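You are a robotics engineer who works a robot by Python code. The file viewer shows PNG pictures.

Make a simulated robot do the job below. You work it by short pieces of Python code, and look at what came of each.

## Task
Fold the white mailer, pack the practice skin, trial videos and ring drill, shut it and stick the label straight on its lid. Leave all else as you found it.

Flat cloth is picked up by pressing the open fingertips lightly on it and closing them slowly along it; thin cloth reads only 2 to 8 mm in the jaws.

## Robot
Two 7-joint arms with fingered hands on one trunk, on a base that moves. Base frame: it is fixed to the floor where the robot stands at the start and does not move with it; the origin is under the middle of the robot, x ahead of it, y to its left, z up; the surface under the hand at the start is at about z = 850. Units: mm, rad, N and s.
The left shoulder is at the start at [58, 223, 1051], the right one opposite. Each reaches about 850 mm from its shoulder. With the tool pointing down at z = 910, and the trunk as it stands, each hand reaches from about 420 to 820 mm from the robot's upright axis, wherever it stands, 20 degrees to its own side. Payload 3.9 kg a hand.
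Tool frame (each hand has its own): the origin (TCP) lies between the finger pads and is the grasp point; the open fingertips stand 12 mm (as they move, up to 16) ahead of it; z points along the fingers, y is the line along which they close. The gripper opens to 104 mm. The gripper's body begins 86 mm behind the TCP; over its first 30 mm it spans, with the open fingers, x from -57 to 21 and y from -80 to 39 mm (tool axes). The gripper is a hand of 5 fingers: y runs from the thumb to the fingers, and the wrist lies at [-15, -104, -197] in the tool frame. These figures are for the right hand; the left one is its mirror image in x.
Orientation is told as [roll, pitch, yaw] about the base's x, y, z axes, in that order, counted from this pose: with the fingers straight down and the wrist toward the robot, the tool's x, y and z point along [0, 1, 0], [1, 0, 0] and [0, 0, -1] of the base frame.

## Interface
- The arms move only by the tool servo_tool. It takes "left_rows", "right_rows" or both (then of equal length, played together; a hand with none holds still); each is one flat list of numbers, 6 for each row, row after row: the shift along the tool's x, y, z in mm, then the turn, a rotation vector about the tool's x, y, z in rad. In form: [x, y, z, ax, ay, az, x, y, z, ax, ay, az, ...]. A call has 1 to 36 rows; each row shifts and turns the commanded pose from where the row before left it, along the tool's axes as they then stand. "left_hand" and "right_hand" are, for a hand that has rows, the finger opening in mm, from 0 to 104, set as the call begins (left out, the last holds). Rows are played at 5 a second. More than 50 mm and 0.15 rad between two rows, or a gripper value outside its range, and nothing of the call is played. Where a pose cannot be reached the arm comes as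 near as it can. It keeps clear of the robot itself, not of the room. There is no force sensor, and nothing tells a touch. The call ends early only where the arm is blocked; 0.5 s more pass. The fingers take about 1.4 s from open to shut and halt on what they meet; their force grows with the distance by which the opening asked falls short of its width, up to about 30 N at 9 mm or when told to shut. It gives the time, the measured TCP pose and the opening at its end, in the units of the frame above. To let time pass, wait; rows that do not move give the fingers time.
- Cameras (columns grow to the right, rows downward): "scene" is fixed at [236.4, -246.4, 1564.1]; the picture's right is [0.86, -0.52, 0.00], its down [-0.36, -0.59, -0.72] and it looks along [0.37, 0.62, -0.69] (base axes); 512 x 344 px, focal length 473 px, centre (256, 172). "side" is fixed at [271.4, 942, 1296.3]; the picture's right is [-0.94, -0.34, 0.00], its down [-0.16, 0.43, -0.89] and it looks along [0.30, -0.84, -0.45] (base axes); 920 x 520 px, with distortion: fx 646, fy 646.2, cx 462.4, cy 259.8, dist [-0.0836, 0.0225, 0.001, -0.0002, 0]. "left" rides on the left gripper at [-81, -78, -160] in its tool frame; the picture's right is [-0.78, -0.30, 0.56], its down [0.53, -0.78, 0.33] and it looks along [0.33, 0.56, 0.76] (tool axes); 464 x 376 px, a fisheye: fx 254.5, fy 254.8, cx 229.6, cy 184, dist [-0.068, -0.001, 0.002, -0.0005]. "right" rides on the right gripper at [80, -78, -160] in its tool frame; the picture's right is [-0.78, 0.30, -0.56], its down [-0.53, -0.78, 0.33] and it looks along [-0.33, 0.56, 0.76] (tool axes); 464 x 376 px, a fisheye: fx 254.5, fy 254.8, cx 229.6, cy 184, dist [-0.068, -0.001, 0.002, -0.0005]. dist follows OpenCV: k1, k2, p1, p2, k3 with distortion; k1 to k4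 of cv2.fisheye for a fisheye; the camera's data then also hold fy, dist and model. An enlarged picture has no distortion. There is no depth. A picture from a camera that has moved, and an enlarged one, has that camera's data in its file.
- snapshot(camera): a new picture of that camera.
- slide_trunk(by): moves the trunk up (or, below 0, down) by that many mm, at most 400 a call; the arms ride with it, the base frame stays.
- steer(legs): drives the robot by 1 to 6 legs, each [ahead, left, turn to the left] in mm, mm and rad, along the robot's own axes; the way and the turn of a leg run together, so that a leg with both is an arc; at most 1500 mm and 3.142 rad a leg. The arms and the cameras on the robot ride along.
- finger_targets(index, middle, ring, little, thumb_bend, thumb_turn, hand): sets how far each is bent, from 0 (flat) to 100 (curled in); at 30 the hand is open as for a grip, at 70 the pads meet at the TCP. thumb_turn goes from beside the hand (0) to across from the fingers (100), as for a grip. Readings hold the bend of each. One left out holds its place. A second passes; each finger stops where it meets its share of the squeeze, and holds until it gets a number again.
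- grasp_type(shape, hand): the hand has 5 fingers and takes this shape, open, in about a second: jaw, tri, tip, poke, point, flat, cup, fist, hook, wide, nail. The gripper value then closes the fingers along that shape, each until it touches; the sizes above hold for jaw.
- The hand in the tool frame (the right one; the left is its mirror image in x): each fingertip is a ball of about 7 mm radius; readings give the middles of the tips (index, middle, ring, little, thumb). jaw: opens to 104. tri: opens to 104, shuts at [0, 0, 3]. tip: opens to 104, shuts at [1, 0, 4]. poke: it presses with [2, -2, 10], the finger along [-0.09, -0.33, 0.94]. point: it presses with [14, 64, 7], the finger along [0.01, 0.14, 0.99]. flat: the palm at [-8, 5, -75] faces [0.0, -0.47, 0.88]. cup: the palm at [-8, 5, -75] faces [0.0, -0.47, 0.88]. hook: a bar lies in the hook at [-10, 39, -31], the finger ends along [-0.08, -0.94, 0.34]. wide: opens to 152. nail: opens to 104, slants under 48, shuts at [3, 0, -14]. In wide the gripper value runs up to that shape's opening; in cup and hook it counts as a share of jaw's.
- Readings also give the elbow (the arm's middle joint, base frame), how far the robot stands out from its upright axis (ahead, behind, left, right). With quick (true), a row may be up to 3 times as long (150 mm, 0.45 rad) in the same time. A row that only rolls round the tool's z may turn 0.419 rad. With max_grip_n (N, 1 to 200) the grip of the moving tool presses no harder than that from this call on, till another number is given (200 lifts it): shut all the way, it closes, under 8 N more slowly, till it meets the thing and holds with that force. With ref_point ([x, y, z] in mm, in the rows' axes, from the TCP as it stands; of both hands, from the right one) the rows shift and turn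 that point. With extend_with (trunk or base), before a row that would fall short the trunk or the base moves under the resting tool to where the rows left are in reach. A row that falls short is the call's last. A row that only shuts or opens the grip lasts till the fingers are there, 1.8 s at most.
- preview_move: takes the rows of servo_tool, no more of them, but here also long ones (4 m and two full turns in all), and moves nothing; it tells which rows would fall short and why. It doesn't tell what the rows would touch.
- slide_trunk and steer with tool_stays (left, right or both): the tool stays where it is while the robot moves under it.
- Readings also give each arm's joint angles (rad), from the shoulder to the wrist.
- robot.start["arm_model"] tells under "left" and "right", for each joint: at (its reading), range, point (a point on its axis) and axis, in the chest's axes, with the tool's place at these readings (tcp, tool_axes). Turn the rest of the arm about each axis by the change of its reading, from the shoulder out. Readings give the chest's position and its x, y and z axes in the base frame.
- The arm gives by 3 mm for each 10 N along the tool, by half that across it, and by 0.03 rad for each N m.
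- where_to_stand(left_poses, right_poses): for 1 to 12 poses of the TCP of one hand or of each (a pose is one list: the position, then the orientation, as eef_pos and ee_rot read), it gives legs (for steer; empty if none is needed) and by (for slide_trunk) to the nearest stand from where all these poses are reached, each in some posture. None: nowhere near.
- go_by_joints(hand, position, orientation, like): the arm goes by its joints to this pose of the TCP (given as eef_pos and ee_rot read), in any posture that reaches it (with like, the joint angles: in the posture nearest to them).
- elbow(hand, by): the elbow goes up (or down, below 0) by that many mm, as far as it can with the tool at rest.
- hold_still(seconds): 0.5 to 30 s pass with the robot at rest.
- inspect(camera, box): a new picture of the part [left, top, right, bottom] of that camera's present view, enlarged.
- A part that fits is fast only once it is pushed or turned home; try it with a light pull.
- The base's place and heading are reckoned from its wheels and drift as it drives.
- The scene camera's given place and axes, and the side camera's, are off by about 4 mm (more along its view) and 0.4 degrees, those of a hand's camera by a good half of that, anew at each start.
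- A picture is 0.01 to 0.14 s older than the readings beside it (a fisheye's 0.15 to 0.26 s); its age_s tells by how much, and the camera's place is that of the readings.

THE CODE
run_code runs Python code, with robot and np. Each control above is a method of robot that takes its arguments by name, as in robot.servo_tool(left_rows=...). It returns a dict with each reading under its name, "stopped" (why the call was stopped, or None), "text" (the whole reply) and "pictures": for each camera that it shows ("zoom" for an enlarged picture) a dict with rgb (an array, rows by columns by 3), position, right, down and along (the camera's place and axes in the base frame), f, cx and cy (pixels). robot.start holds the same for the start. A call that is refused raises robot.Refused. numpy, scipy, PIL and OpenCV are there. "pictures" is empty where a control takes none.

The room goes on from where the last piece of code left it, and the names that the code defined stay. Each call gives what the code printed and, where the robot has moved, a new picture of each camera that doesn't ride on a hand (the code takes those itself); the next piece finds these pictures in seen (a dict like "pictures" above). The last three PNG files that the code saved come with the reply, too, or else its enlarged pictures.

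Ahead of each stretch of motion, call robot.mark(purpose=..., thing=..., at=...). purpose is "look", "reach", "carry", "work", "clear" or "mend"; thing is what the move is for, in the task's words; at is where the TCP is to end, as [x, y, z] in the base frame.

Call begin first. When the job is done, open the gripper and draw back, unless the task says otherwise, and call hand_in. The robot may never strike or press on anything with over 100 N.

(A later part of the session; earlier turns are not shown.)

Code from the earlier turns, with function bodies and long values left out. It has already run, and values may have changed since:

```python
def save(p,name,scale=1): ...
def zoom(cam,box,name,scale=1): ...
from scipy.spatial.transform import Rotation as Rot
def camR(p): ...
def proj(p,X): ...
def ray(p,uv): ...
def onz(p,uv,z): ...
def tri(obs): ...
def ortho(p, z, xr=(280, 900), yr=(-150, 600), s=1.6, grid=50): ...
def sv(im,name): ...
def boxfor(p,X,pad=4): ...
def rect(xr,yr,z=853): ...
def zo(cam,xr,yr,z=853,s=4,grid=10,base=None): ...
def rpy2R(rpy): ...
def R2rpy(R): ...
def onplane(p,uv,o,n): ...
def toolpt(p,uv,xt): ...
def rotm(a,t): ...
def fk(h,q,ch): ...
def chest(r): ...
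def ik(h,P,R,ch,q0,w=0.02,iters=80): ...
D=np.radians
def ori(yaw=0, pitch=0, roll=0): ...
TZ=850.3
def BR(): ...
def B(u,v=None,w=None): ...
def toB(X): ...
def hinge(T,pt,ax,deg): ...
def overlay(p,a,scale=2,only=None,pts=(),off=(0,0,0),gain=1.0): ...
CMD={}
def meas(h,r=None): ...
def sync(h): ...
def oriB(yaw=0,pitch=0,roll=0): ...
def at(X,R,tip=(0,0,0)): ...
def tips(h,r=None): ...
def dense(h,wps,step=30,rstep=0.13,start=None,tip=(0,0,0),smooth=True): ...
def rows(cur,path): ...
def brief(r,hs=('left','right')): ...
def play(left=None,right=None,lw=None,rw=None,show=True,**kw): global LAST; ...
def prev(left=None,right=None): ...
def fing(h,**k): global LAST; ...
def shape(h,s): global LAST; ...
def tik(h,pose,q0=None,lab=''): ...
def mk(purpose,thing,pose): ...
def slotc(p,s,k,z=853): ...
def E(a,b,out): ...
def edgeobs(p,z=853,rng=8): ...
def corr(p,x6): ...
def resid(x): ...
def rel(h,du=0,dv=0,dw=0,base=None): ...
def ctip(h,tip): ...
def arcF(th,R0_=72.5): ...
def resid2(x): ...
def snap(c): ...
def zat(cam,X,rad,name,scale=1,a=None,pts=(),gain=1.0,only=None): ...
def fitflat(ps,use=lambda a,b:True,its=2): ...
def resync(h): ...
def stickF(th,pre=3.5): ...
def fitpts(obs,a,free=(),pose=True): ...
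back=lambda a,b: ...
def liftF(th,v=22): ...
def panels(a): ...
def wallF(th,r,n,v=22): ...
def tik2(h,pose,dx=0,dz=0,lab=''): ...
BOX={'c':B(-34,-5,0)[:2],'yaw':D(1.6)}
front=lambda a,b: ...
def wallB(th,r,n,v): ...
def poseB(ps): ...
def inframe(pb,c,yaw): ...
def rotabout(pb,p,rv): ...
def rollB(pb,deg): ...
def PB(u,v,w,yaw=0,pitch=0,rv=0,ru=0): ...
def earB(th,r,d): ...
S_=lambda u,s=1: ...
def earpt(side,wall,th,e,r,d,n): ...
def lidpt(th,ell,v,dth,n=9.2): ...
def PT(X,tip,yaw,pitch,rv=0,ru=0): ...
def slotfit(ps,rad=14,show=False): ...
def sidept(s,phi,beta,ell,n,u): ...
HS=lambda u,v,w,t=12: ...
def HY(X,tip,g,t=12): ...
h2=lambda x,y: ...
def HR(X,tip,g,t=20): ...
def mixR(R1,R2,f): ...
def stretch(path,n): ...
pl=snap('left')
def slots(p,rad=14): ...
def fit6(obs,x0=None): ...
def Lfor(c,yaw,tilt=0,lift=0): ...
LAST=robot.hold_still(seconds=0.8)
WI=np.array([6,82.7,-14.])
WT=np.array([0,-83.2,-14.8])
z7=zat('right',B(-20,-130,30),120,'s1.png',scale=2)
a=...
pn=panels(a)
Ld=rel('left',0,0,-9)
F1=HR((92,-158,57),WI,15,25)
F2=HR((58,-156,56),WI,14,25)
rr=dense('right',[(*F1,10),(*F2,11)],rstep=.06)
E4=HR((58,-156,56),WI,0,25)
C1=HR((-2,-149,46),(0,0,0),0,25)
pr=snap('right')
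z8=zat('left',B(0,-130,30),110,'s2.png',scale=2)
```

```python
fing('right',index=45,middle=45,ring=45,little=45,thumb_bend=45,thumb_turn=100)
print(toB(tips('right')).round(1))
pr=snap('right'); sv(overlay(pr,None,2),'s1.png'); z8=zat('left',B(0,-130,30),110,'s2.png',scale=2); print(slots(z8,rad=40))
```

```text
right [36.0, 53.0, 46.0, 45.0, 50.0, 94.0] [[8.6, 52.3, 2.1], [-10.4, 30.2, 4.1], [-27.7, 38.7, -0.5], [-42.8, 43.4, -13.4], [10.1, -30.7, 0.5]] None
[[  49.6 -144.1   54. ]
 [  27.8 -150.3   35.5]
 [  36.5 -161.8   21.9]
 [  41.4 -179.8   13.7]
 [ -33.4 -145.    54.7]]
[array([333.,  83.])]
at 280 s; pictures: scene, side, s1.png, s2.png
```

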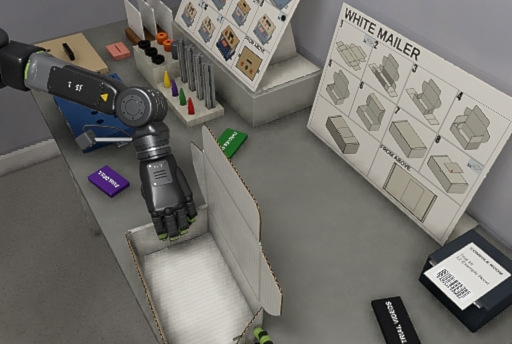

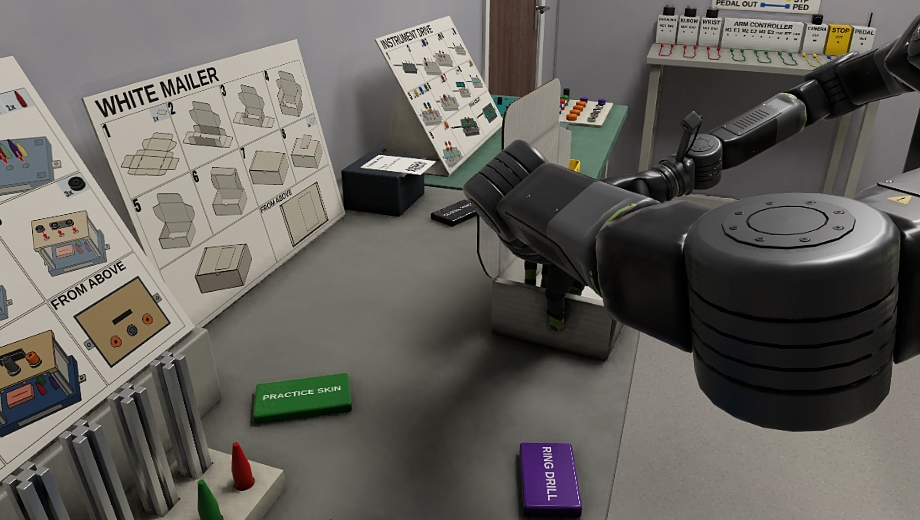

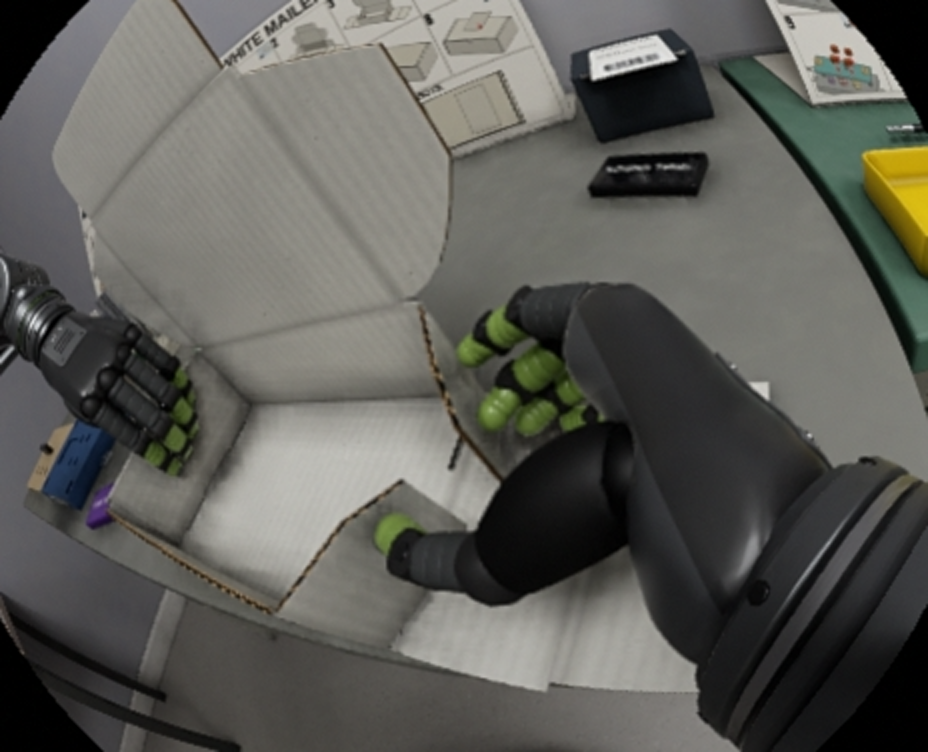

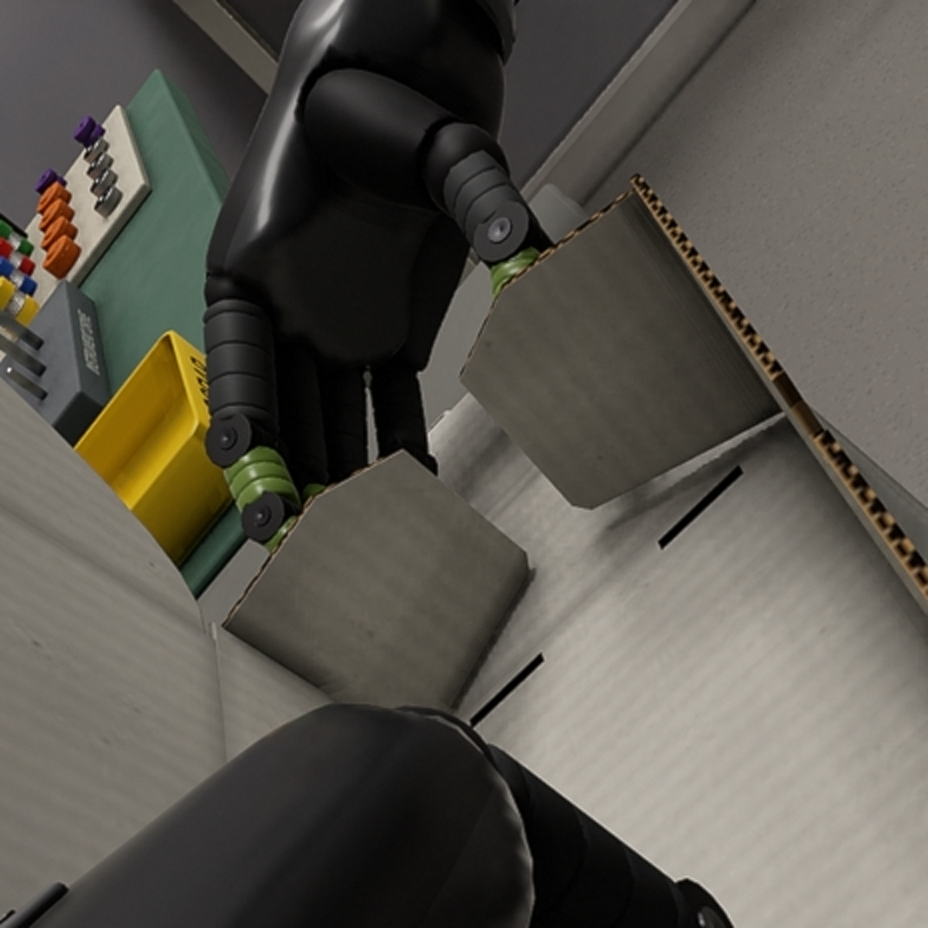

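```python
C2=rel('right',0,52,1)
mk('work','white mailer: fold right ears in',rel('right',0,68,1))
r=play(right=dense('right',[C2],step=11))
T_=toB(tips('right')); print(T_.round(1))
pr=snap('right'); sv(overlay(pr,None,2),'s1.png'); z1=zat('scene',B(0,-70,40),130,'s2.png',scale=2)
```

```text
t 281.8 stopped None
  right box [ -2.  -95.2  48.6] rpy [65.2 -0.8 -5.6] meas-cmd [0.  1.8 1.6] [ 0.1 -0.8 -0.1] w 90.1 bend [37.0, 45.0, 45.0, 45.0, 35.0, 100.0] q [ 0.84  1.11 -1.44  2.    2.55  0.18 -0.18]
[[  49.   -89.7   55.8]
 [  38.4  -96.    38.3]
 [  38.7 -107.    25.4]
 [  42.  -124.4   16. ]
 [ -54.3  -94.3   43.2]]
at 282 s; pictures: scene, side, s1.png, s2.png
```

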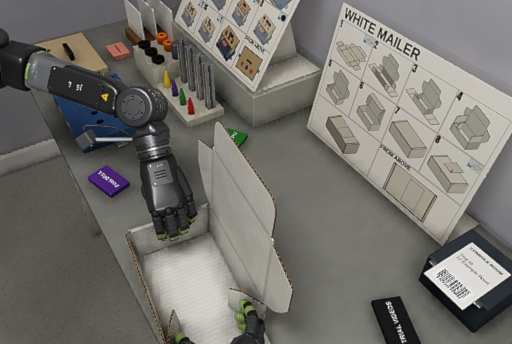

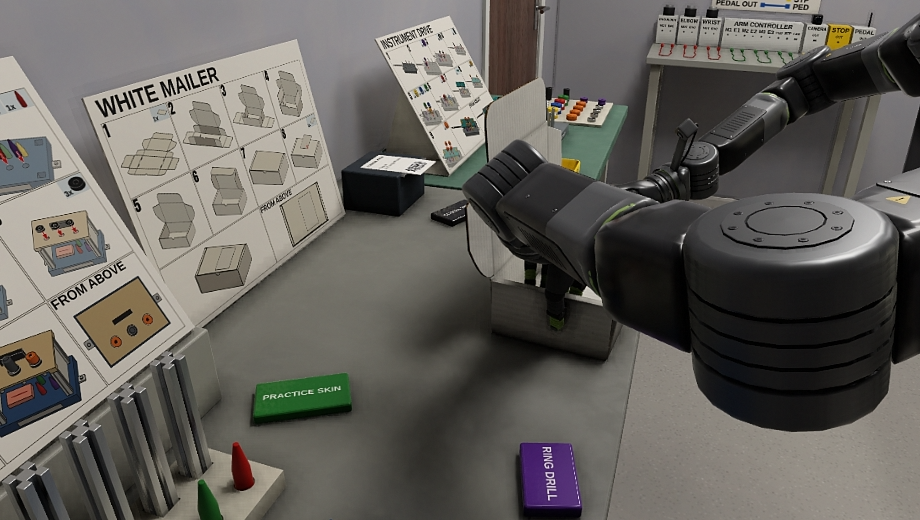

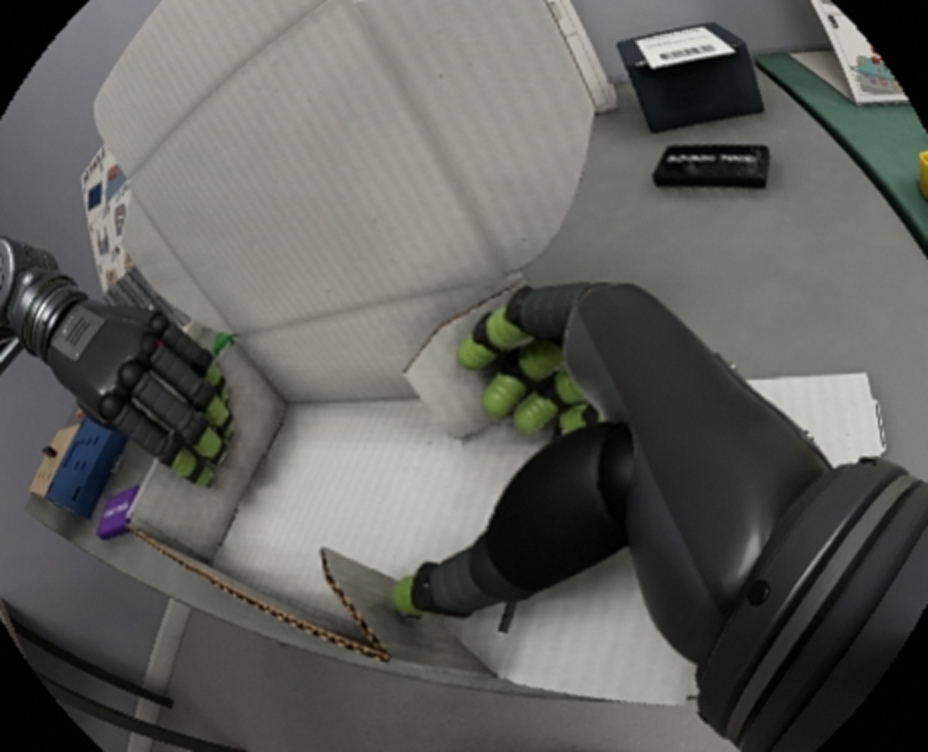

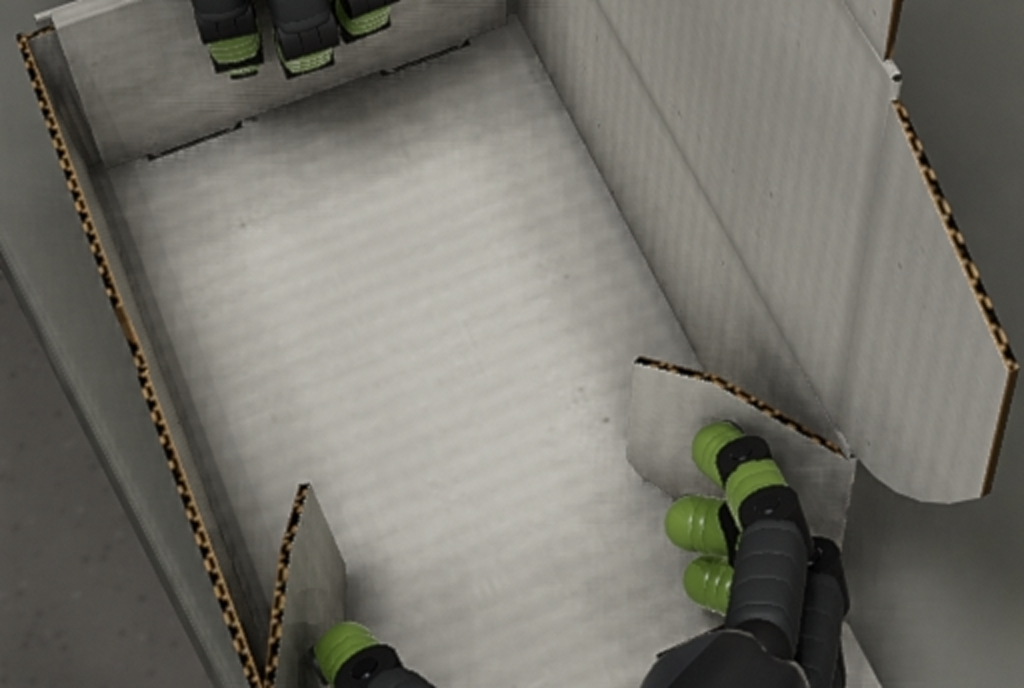

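```python
a['eBR']=140;a['eFR']=140
a=fitpts([(z1,h2(637,361),'eBR',3),(pr,h2(406,373),'eBR',3),(z1,h2(845,452),'eBR',5),(pr,h2(522,279),'eBR',5),(z1,h2(302,486),'eFR',3),(pr,h2(322,550),'eFR',3),(pr,h2(386,655),'eFR',5)],a,['eBR','eFR','F','B'],False)
```

```text
box [383.5 191.6] -5.47 {'eBR': np.float64(147.5), 'eFR': np.float64(155.0), 'F': np.float64(84.6), 'B': np.float64(84.7)} [2.7 3.8 2.1 1.2 4.8 4.2 1.2]
at 282 s; pictures: none, as the robot has not moved
```

```python
def turn(pose,piv,ang,dz=0):
    Q=Rot.from_euler('z',D(ang)).as_matrix(); piv=np.r_[piv[:2],0]; return (piv+Q@(pose[0]-piv)+[0,0,dz],Q@pose[1])
piv=B(-15,110,0); n=9
Lu=rel('left',0,0,8.5)
l=[rel('left',0,0,4.5),Lu]+[turn(Lu,piv,-13*s) for s in (1-np.cos(np.linspace(0,np.pi,n+1)[1:]))/2]
Rh=rel('right',0,1.5,0)
rr=[Rh,Rh]+[turn(Rh,piv,-8.5*s) for s in (1-np.cos(np.linspace(0,np.pi,n+1)[1:]))/2]
BOX['c']=turn((B(0,0,0),np.eye(3)),piv,-8.5)[0][:2]; BOX['yaw']+=D(-8.5)
out=rel('right',0,-75,6,base=rr[-1])
rr+=dense('right',[out],step=20,start=rr[-1])
mk('work','white mailer: set right ears, turn panel over table edge',out)
r=play(left=l,right=rr)
print(toB(tips('right')).round(1))
pr=snap('right'); z7=zat('right',B(0,-110,20),120,None); z8=zat('left',B(0,-130,30),130,None)
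print(slots(z7,rad=25),slots(z8,rad=25))
a.update(eBR=88,eFR=90)
sv(overlay(pr,a,2),'s1.png'); sv(overlay(z8,a,2),'s2.png')
```

```text
t 286.1 stopped None
  left box [-15.3 109.9  45.4] rpy [  -0.1   -2.8 -112.8] meas-cmd [ 0.3 -0.4 -0.1] [ 0.3 -0.   0.6] w 1.6 bend [69.0, 70.0, 71.0, 72.0, 69.0, 100.0] q [ 1.37  0.65 -1.54  1.49 -1.08  1.19  1.85]
  right box [  -2.2 -169.8   52.1] rpy [ 65.1  -0.6 -13.8] meas-cmd [-0.2  0.7 -0.9] [-0.1 -0.6  0.2] w 95.9 bend [39.0, 45.0, 45.0, 45.0, 33.0, 100.0] q [ 0.63  1.36 -1.36  2.17  2.14  0.32  0.22]
[[  45.  -163.2   58.5]
 [  38.2 -170.5   41.6]
 [  38.5 -181.4   28.7]
 [  41.8 -198.9   19.3]
 [ -63.1 -173.7   44.3]]
[] [array([296.5,  95.2])]
at 286 s; pictures: scene, side, s1.png, s2.png
```

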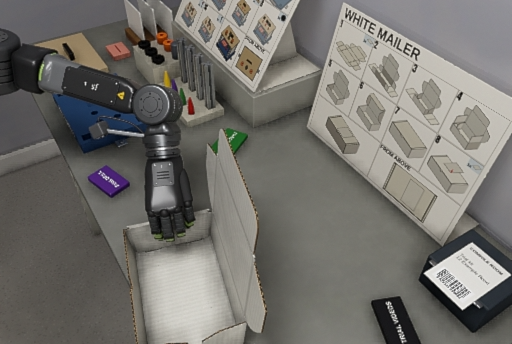

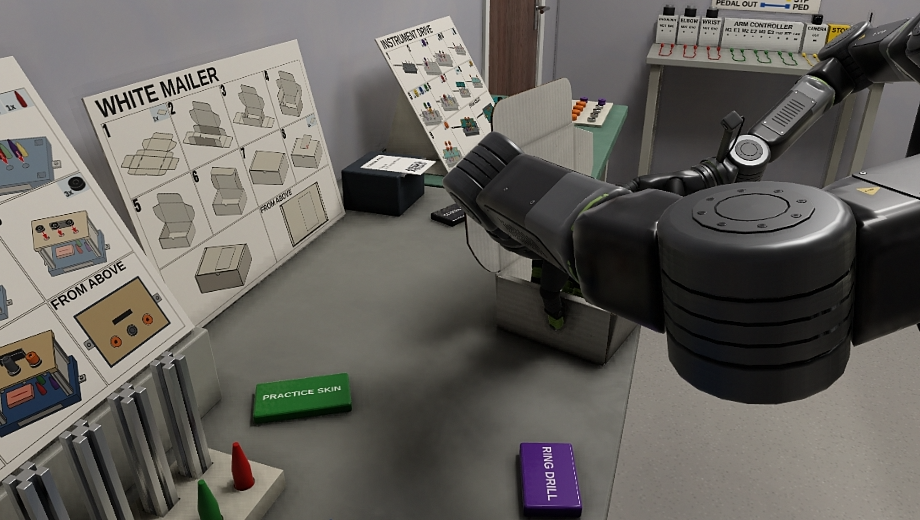

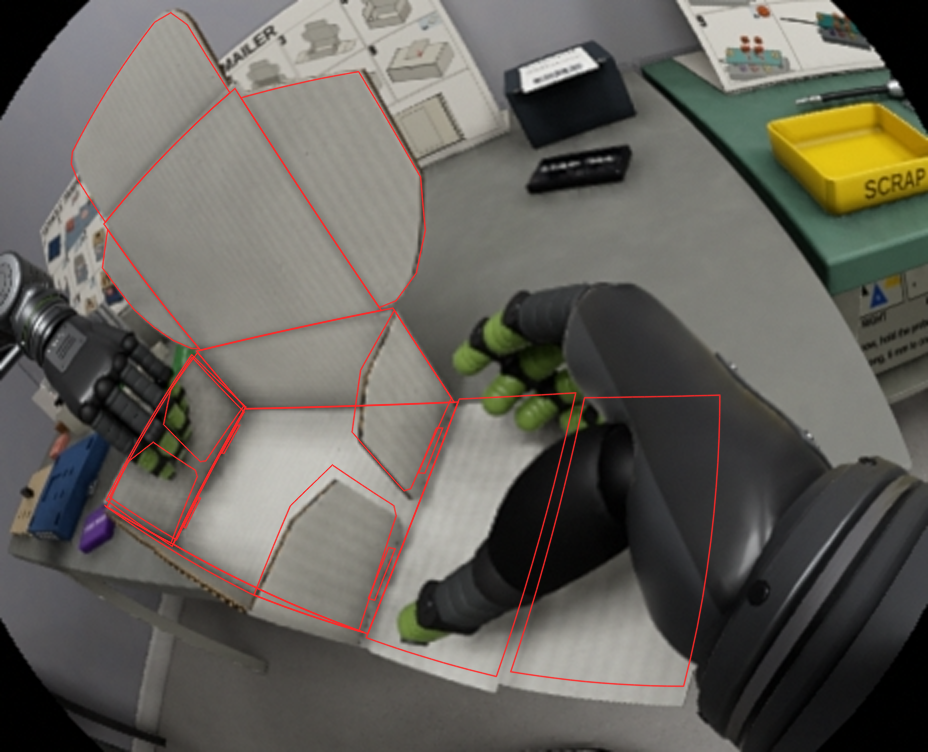

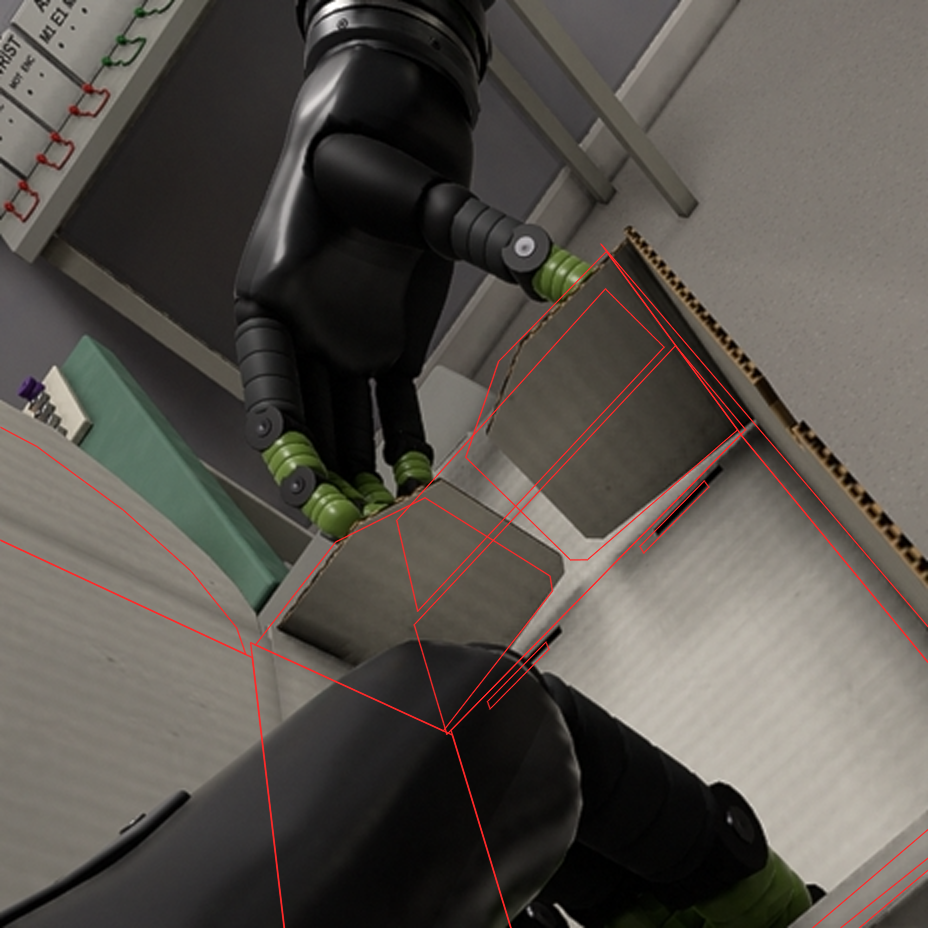

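```python
a=fitpts([(z8,h2(720,468),None,S_(-53,-1)),(z8,h2(656,532),None,S_(-23,-1)),(z8,h2(560,630),None,S_(23,-1)),(pr,h2(243,409),None,(70.7,111,2.5)),(pr,h2(497,691),None,(-73,-187,1)),(pr,h2(682,703),None,(-66,-262.5,1)),(pr,h2(171,545),None,(-70.7,111,2.5)),
 (z8,h2(628,232),'eFR',5),(z8,h2(488,433),'eFR',3),(z8,h2(440,480),'eBR',3),(z8,h2(280,628),'eBR',5),(pr,h2(335,480),'eFR',3),(pr,h2(250,606),'eFR',5),(pr,h2(358,431),'eBR',3)],a,['eBR','eFR','F','B'],True)
sv(overlay(pl,None,2),'s1.png')
for lab,p in [('HS g0',HR((-48,-235,-14),(6,40,4),0,5)),('HS g-30',HR((-42,-235,-14),(6,40,4),-30,5)),('p80 y90',PT((-67,-235,-24),(-11,40,4),90,80)),('p80 y60',PT((-55,-235,-24),(-11,40,4),60,80)),('p70 y60',PT((-55,-235,-24),(-11,40,4),60,70)),('45',PT((-30,-205,85),(-11,40,4),80,55)),('vert',PT((-10,-125,118),(-11,40,4),90,38)),('fork',PT((-10,-69,30),(-11,40,4),90,0))]: tik2('right',p,lab=lab)
tik2('left',PB(-12,47,4,-90,0),lab='hold')
```

```text
box [362.2 192.5] -14.65 {'eBR': np.float64(83.7), 'eFR': np.float64(86.2), 'F': np.float64(84.4), 'B': np.float64(84.1)} [0.4 1.2 0.9 3.8 1.8 1.8 3.5 1.5 3.3 2.9 4.  0.8 1.2 4.5]
HS g0 right ok 0.65 [ 0.04  1.29 -1.23  1.86  1.02  0.87  1.24] el [ -37. -325. 1080.] wr [  65. -182.  833.]
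HS g-30 right ok 0.48 [-0.18  1.06 -1.11  2.04  1.58  1.11  0.56] el [ -72. -292. 1014.] wr [ 17. -67. 833.]
p80 y90 right ok 0.31 [ 0.19  0.83 -0.98  1.03  0.09  1.7   0.61] el [   4. -247.  961.] wr [ 185. -235.  719.]
p80 y60 right ok 0.59 [-0.08  0.89 -0.92  1.34  0.48  1.41  0.15] el [ -56. -260.  970.] wr [  96. -183.  719.]
p70 y60 right ok 0.76 [-0.02  1.07 -1.08  1.53  0.63  1.25  0.03] el [ -44. -294. 1015.] wr [  85. -193.  759.]
45 right ok 0.62 [ 0.38  1.43 -1.16  1.89  0.36  0.88  0.54] el [ -16. -338. 1133.] wr [ 182. -225.  932.]
vert right ok 0.50 [ 0.93  1.33 -1.33  2.01 -0.35  0.58  1.42] el [  34. -330. 1133.] wr [ 265. -157. 1038.]
fork right ok 0.47 [ 1.05  0.93 -1.27  2.04  1.4  -0.96 -0.31] el [ 138. -267. 1084.] wr [ 303.  -12. 1082.]
hold left ok 0.85 [ 1.27  0.55 -1.53  1.56 -1.31  1.02  2.15] el [ 231.  583. 1099.] wr [ 403.  338. 1052.]
at 286 s; pictures: s1.png
```

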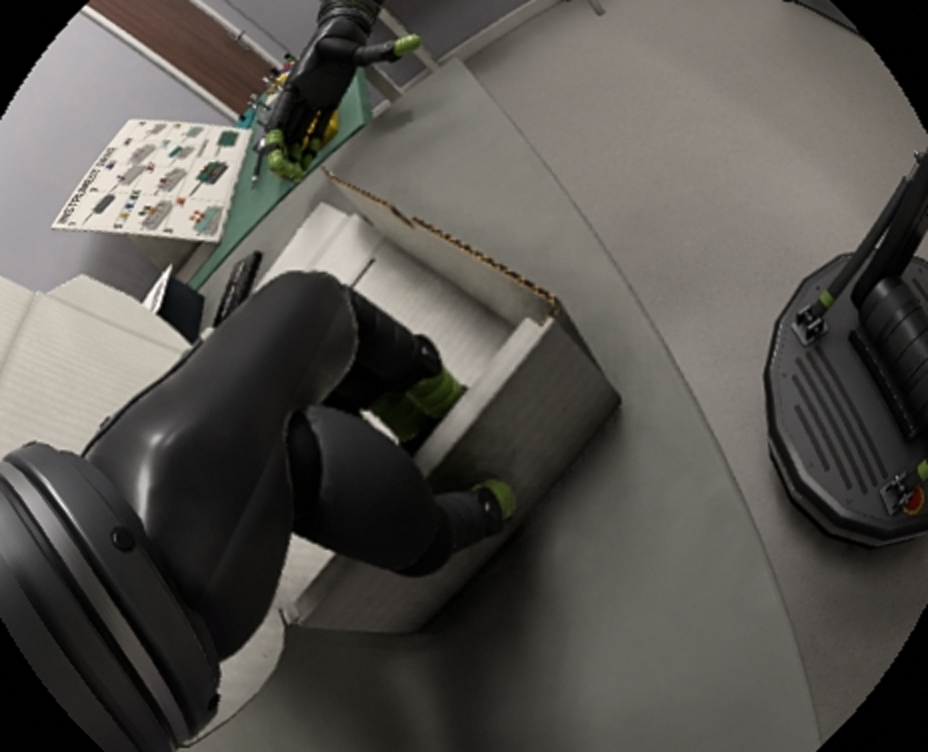

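```python
for uv in [(462,62),(520,133),(580,210),(640,303),(700,408),(760,548)]:
    X=onz(pl,h2(*uv),TZ-1)[0]; print(X.round(0),toB(X).round(0))
print(LAST['right_elbow'],LAST['right_joint angles'],LAST['stands out'] if 'stands out' in LAST else '')
```

```text
[ 298. -131.  849.] [  20. -329.   -1.]
[295.  62. 849.] [ -32. -143.   -1.]
[291. 169. 849.] [-63. -41.  -1.]
[290. 245. 849.] [-83.  33.  -1.]
[289. 306. 849.] [-100.   91.   -1.]
[289. 369. 849.] [-116.  153.   -1.]
[8.1, -331.3, 1121.8] [0.632, 1.361, -1.363, 2.173, 2.138, 0.318, 0.22] [557.0, 364.0, 472.0, 610.0]
at 286 s; pictures: none, as the robot has not moved
```

```python
FI=np.array([6,40.5,4.]); FM=np.array([-11,40.5,4.])
U=HR((-45,-238,-15),FI,-8,0)
mk('reach','white mailer: right side panel',U)
fing('right',index=45,middle=45,ring=45,little=45,thumb_bend=68)
wr=[HR((-12,-245,70),FI,-4,17),HR((-45,-296,42),FI,-8,8),HR((-45,-292,-14),FI,-8,0),(*U,20)]
rr=dense('right',wr,step=28,tip=FI)
Lh=PB(-12,42,5,-90,0)
wl=[(*rel('left',0,0,3),3),(*rel('left',0,0,48),22),PB(-12,55,92,-91,1),(*PB(-12,42,30,-90,0),25),(*Lh,9)]
l=dense('left',wl,step=28); print(len(l),len(rr))
r=play(left=l,right=rr,lw=70)
print(toB(tips('right')).round(1)); print(toB(tips('left')).round(1))
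pr=snap('right'); pl=snap('left'); sv(overlay(pr,a,2),'s1.png'); sv(overlay(pl,a,2),'s2.png')
```

```text
right [45.0, 45.0, 45.0, 45.0, 68.0, 100.0] [[5.9, 39.2, 4.2], [-10.2, 40.2, 3.9], [-26.5, 40.4, -0.6], [-42.4, 43.5, -12.5], [1.0, -11.0, 2.5]] None
12 13
t 290.9 stopped None
  left box [-11.   39.5  13.3] rpy [   0.5   -0.6 -104.5] meas-cmd [ 1.  -2.5  8.3] [-0.7 -0.3  0.2] w 70.5 bend [43.0, 44.0, 43.0, 43.0, 42.0, 99.0] q [ 1.37  0.53 -1.65  1.57 -1.23  0.94  2.15]
  right box [ -84.9 -236.3  -22.4] rpy [ 90.5  -0.7 -22.7] meas-cmd [ 0.7  0.1 -1.4] [ 0.1 -0.9 -0.1] w 35.7 bend [45.0, 45.0, 45.0, 45.0, 68.0, 100.0] q [ 0.25  1.22 -1.55  1.83  1.22  1.1   1.1 ]
[[ -45.6 -237.7  -16. ]
 [ -44.4 -238.   -32. ]
 [ -44.7 -242.4  -48.4]
 [ -43.  -254.5  -64.3]
 [ -95.5 -232.2  -21.5]]
[[-17.   -3.6   9.9]
 [  0.5  -1.3   9.5]
 [ 17.2  -1.9  13.3]
 [ 30.7  -4.3  27.2]
 [-11.4  82.8  10. ]]
at 291 s; pictures: scene, side, s1.png, s2.png
```

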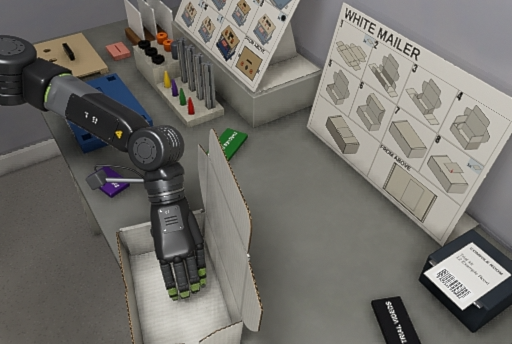

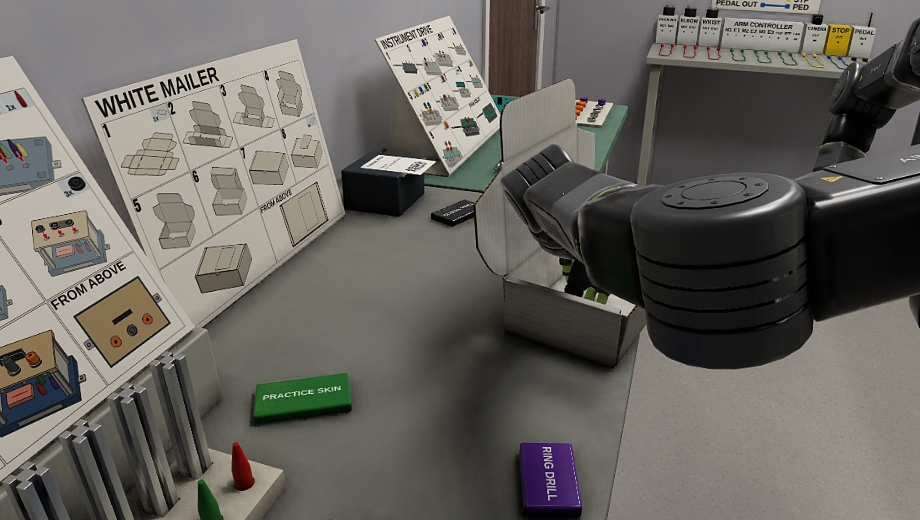

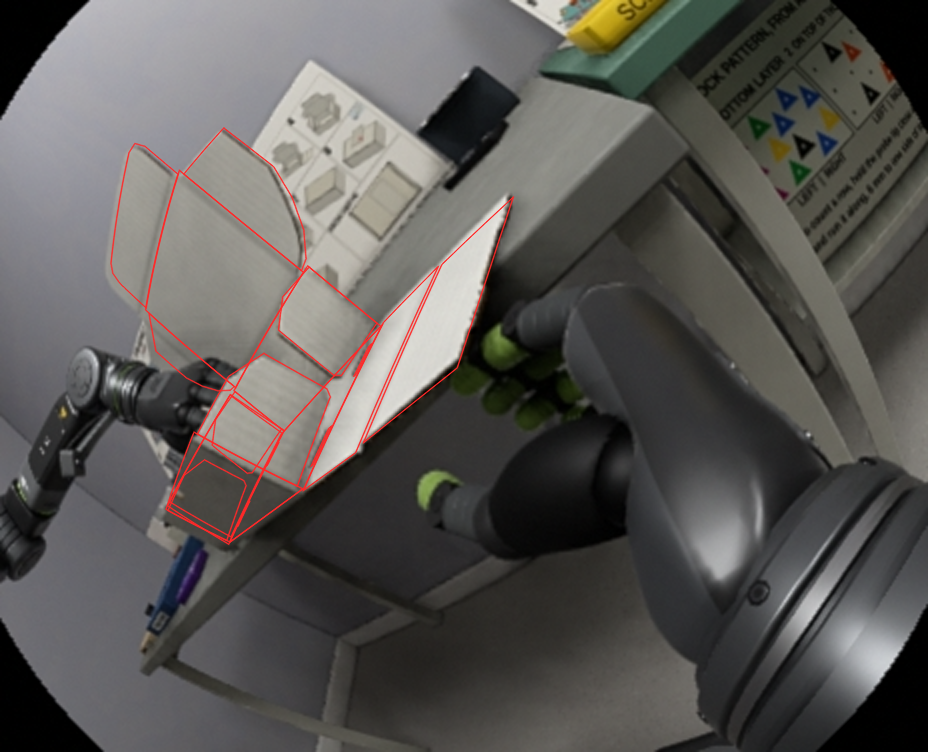

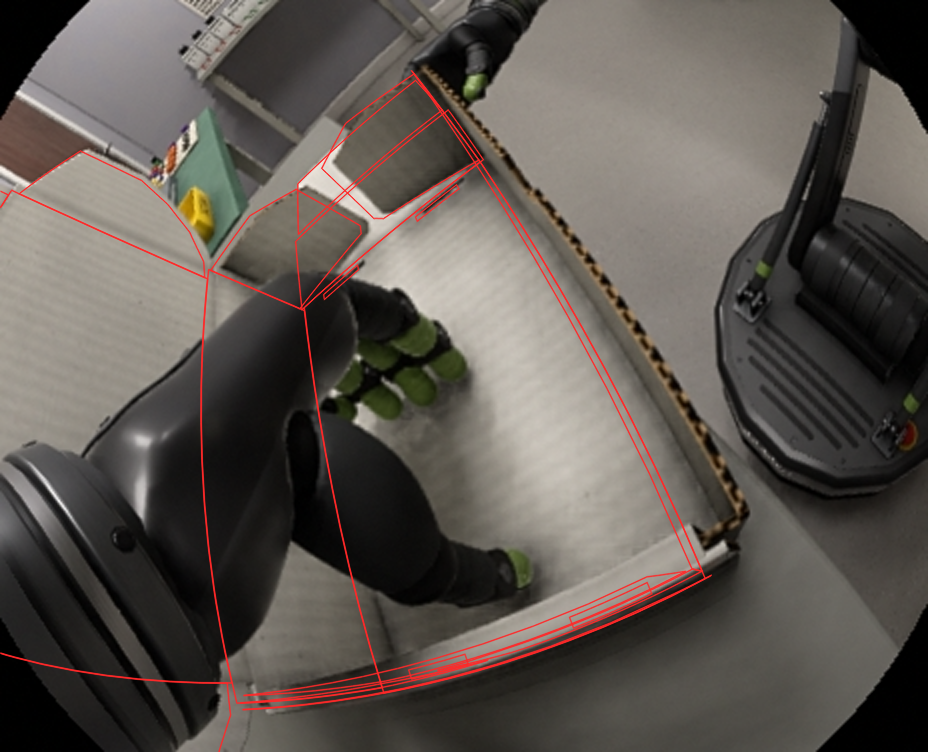

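```python
def RR(X,tip,g,t,rho):
    Rm=HR((0,0,0),(0,0,0),g,t)[1]@Rot.from_rotvec([0,0,-D(rho)]).as_matrix(); return at(B(X),Rm,tip)
print(np.abs(RR((0,0,0),FI,0,38,90)[1]-PB(0,0,0,90,52)[1]).max())
tab=[(0,0,0,-45,-8,45),(15,5,0,-45,-7,44),(30,12,6,-45,-6,43),(45,19,28,-42,-4,42),(60,26,52,-35,-2,41),(75,32,74,-27,-1,40),(90,38,90,-20,0,40)]
wr=[RR(sidept(-1,ph,0,el,9.5,u),FI,g,t,rho) for ph,t,rho,u,g,el in tab]
rr=dense('right',wr,step=17,rstep=.14,tip=FI); print(len(rr))
r0=prev(right=rr)
if 'every row' in r0['text']:
    mk('work','white mailer: raise right side wall',rr[-1])
    r=play(right=rr)
    print(toB(tips('right')).round(1)); print(toB(tips('left')).round(1))
    a.update(oR=85,iR=15,eBR=88,eFR=88)
    pr=snap('right'); pl=snap('left'); sv(overlay(pr,a,2),'s1.png'); z8=zat('left',B(0,-115,60),110,'s2.png',scale=2)
```

```text
1.7497353646128078e-16
18
every row is in reach
right fingertips at the last pose, as now bent (base frame): [[310.0, 77.0, 969.0], [327.0, 73.0, 970.0], [341.0, 66.0, 972.0], [355.0, 55.0, 982.0], [307.0, 45.0, 930.0]]
t 295.1 stopped None
  right box [ -15.4 -152.2   90.3] rpy [ -1.2 -52.1  76.3] meas-cmd [-1.4  0.3 -0.2] [-0.  -0.8  0. ] w 34.3 bend [46.0, 45.0, 45.0, 45.0, 68.0, 100.0] q [ 0.82  1.26 -1.34  1.87  0.08  0.75  0.94]
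[[ -20.1 -125.3  117.7]
 [  -5.6 -124.5  119.8]
 [  10.6 -127.9  122.9]
 [  26.4 -135.4  132.9]
 [ -16.3 -157.    80.1]]
[[-16.5  -1.6  10.3]
 [  1.3  -2.7   9.3]
 [ 18.1  -1.3  13.4]
 [ 31.7  -3.7  27.2]
 [-11.2  82.4   9.1]]
at 295 s; pictures: scene, side, s1.png, s2.png
```

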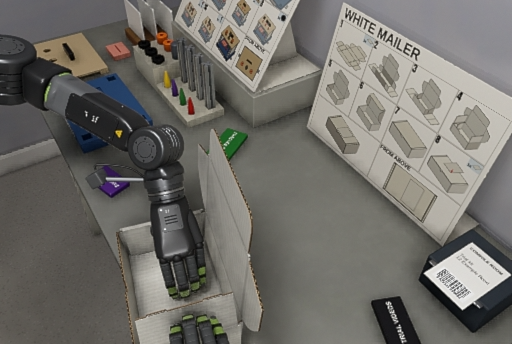

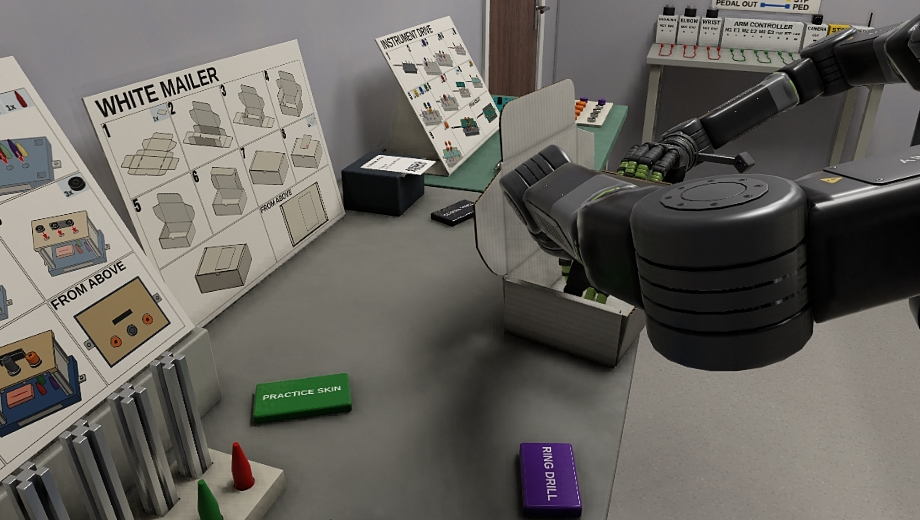

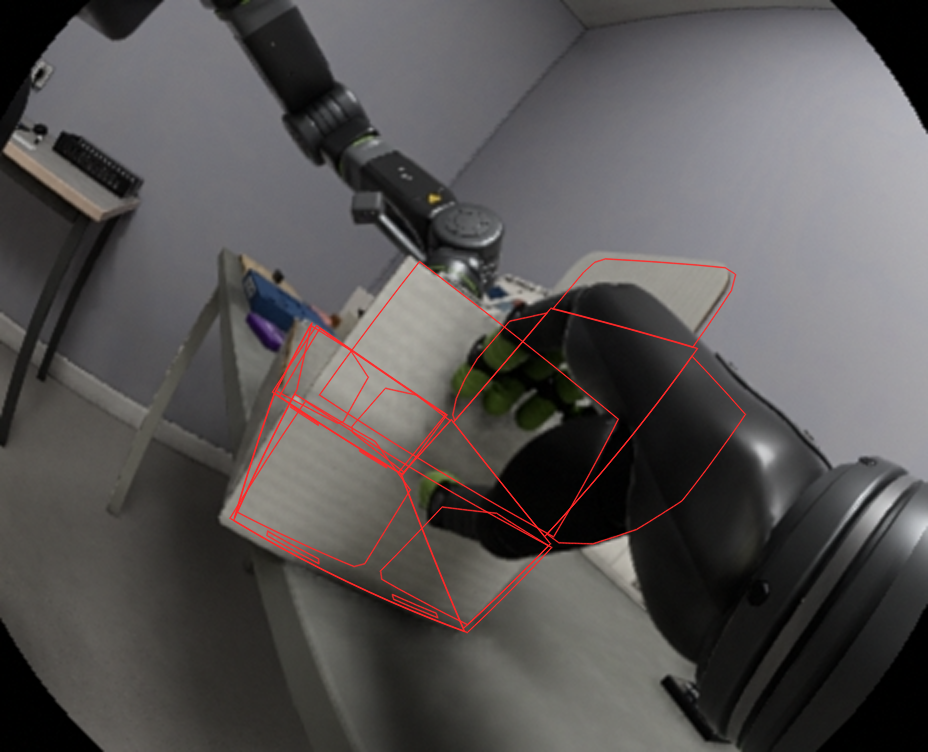

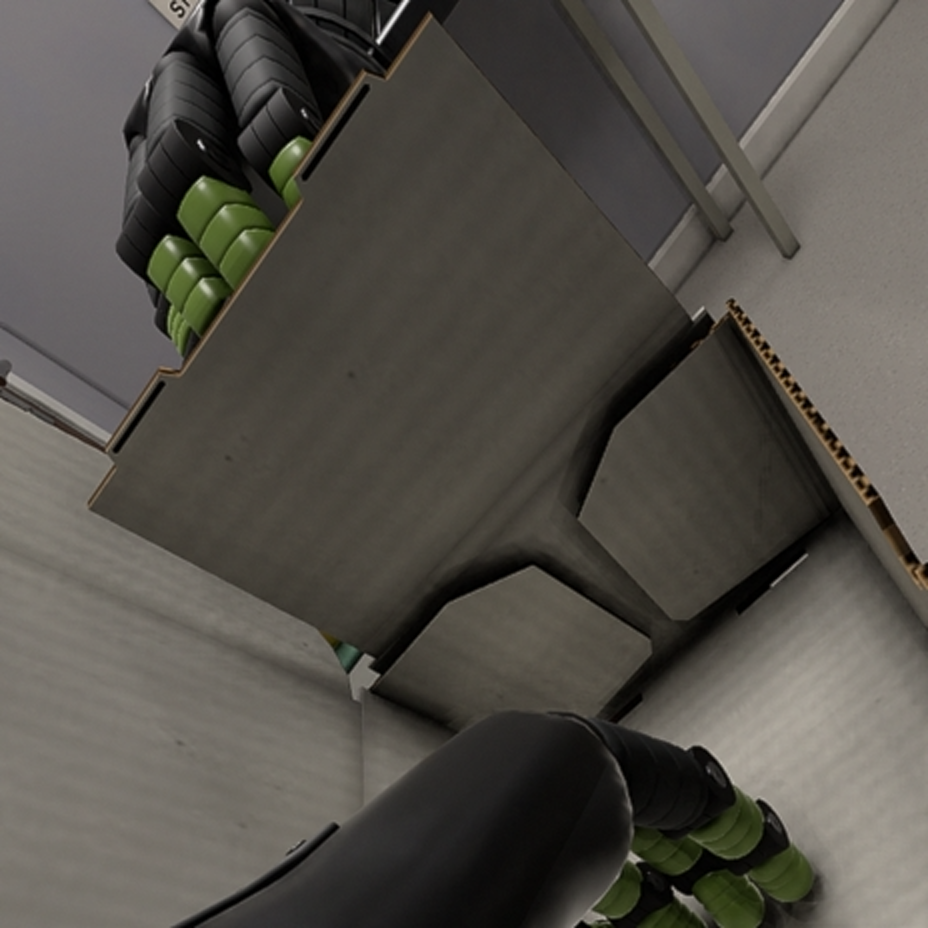

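```python
FM=np.array([-10.5,40.2,4.]); FT=np.array([1,-11,2.5])
wr=[PT(sidept(-1,90,be,el,9.5,-4),FM,90,p) for be,el,p in [(20,39,47),(45,37,40),(70,33.5,32),(92,31,25)]]
for e in wr: print(toB(e[0]+e[1]@FM).round(0),toB(e[0]+e[1]@FT).round(0))
rr=dense('right',wr,step=8,rstep=.1,tip=FM); print(len(rr))
mk('work','white mailer: roll right inner wall',rr[-1])
r=play(right=rr)
print(toB(tips('right')).round(1)); print(toB(tips('left')).round(1))
a.update(oR=90,iR=92,eBR=90,eFR=90)
pr=snap('right'); sv(overlay(pr,a,2),'s1.png'); z8=zat('left',B(0,-115,60),110,'s2.png',scale=2,a=a,only=['oR','iR'])
```

```text
[  -4. -110.  120.] [ -16. -146.   83.]
[ -4. -93. 112.] [ -15. -134.   81.]
[ -4. -84.  99.] [ -16. -128.   74.]
[ -4. -80.  87.] [ -16. -127.   66.]
10
t 297.7 stopped None
  right box [ -14.2 -117.2   74.1] rpy [ -0.7 -25.5  75.9] meas-cmd [0.3 0.7 0.7] [ 0.3 -0.8  0.2] w 34.0 bend [46.0, 44.0, 45.0, 45.0, 68.0, 100.0] q [ 1.48  1.16 -1.89  2.03 -0.66  0.38  1.81]
[[ -18.7  -80.8   86.5]
 [  -3.9  -78.5   88.4]
 [  12.   -80.9   92.3]
 [  27.8  -83.2  104.6]
 [ -15.  -126.1   67.2]]
[[-16.8  -2.6  11.1]
 [  0.6  -2.9  10. ]
 [ 17.7  -2.4  14.2]
 [ 31.3  -4.8  28. ]
 [-11.3  81.4   9.9]]
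at 298 s; pictures: scene, side, s1.png, s2.png
```

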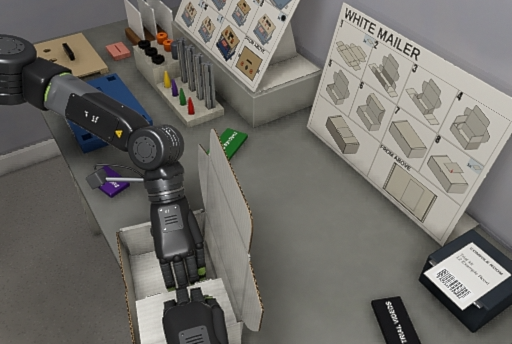

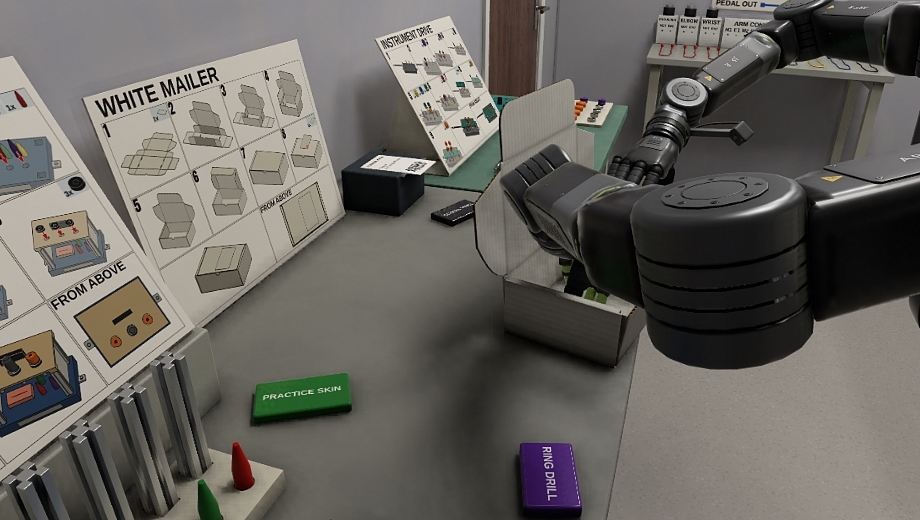

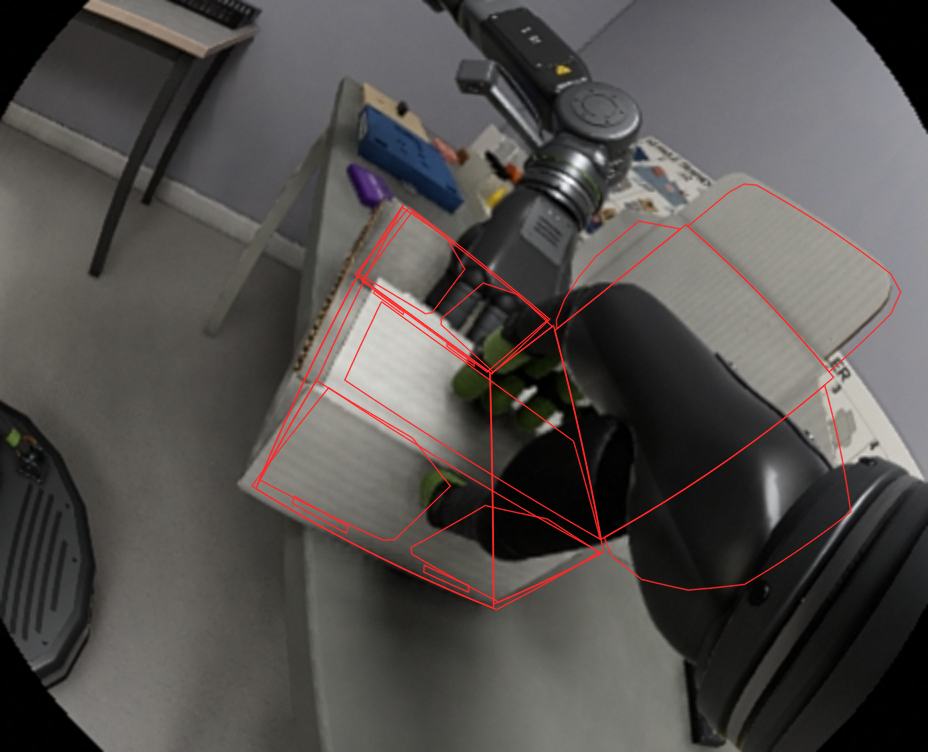

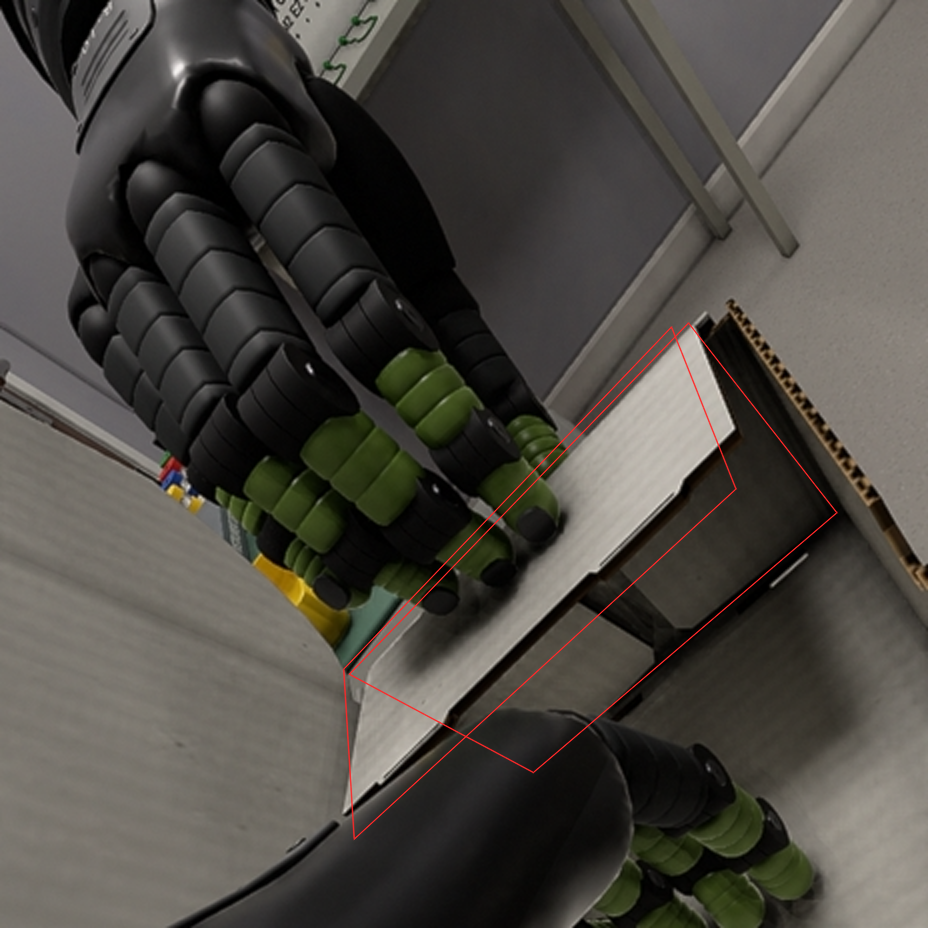

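```python
wr=[PT((-15,-126,w),FT,90,p) for w,p in [(60,17),(48,8),(31,1)]]
for e in wr: print(toB(e[0]+e[1]@FM).round(0),toB(e[0]+e[1]@FT).round(0))
rr=dense('right',wr,step=7,rstep=.06,tip=FM); print(len(rr))
mk('work','white mailer: roll right inner wall',rr[-1])
r=play(right=rr)
print(toB(tips('right')).round(1)); print(toB(tips('left')).round(1))
a.update(oR=90,iR=150)
pr=snap('right'); sv(overlay(pr,None,2),'s1.png'); z8=zat('left',B(0,-115,50),100,'s2.png',scale=2,a=a,only=['oR','iR'],gain=1.4)
```

```text
[ -3. -77.  74.] [ -15. -126.   60.]
[ -4. -75.  54.] [ -15. -126.   48.]
[ -3. -75.  30.] [ -15. -126.   31.]
10
t 300.8 stopped None
  right box [ -14.  -116.5   34.9] rpy [-0.6 -1.1 75.3] meas-cmd [-0.  -1.5  1.2] [-0.1 -0.6 -0.1] w 32.3 bend [45.0, 45.0, 45.0, 45.0, 68.0, 100.0] q [ 1.99  0.75 -2.48  2.03 -1.17  0.24  2.61]
[[ -18.1  -77.4   31.6]
 [  -3.1  -77.2   30.9]
 [  12.5  -76.2   36.5]
 [  28.3  -73.3   48.6]
 [ -13.4 -124.7   32.9]]
[[-16.6  -2.7  10.4]
 [  0.8  -2.9   9.3]
 [ 18.   -2.3  13.5]
 [ 31.5  -4.8  27.4]
 [-11.5  81.3   9.6]]
at 301 s; pictures: scene, side, s1.png, s2.png
```

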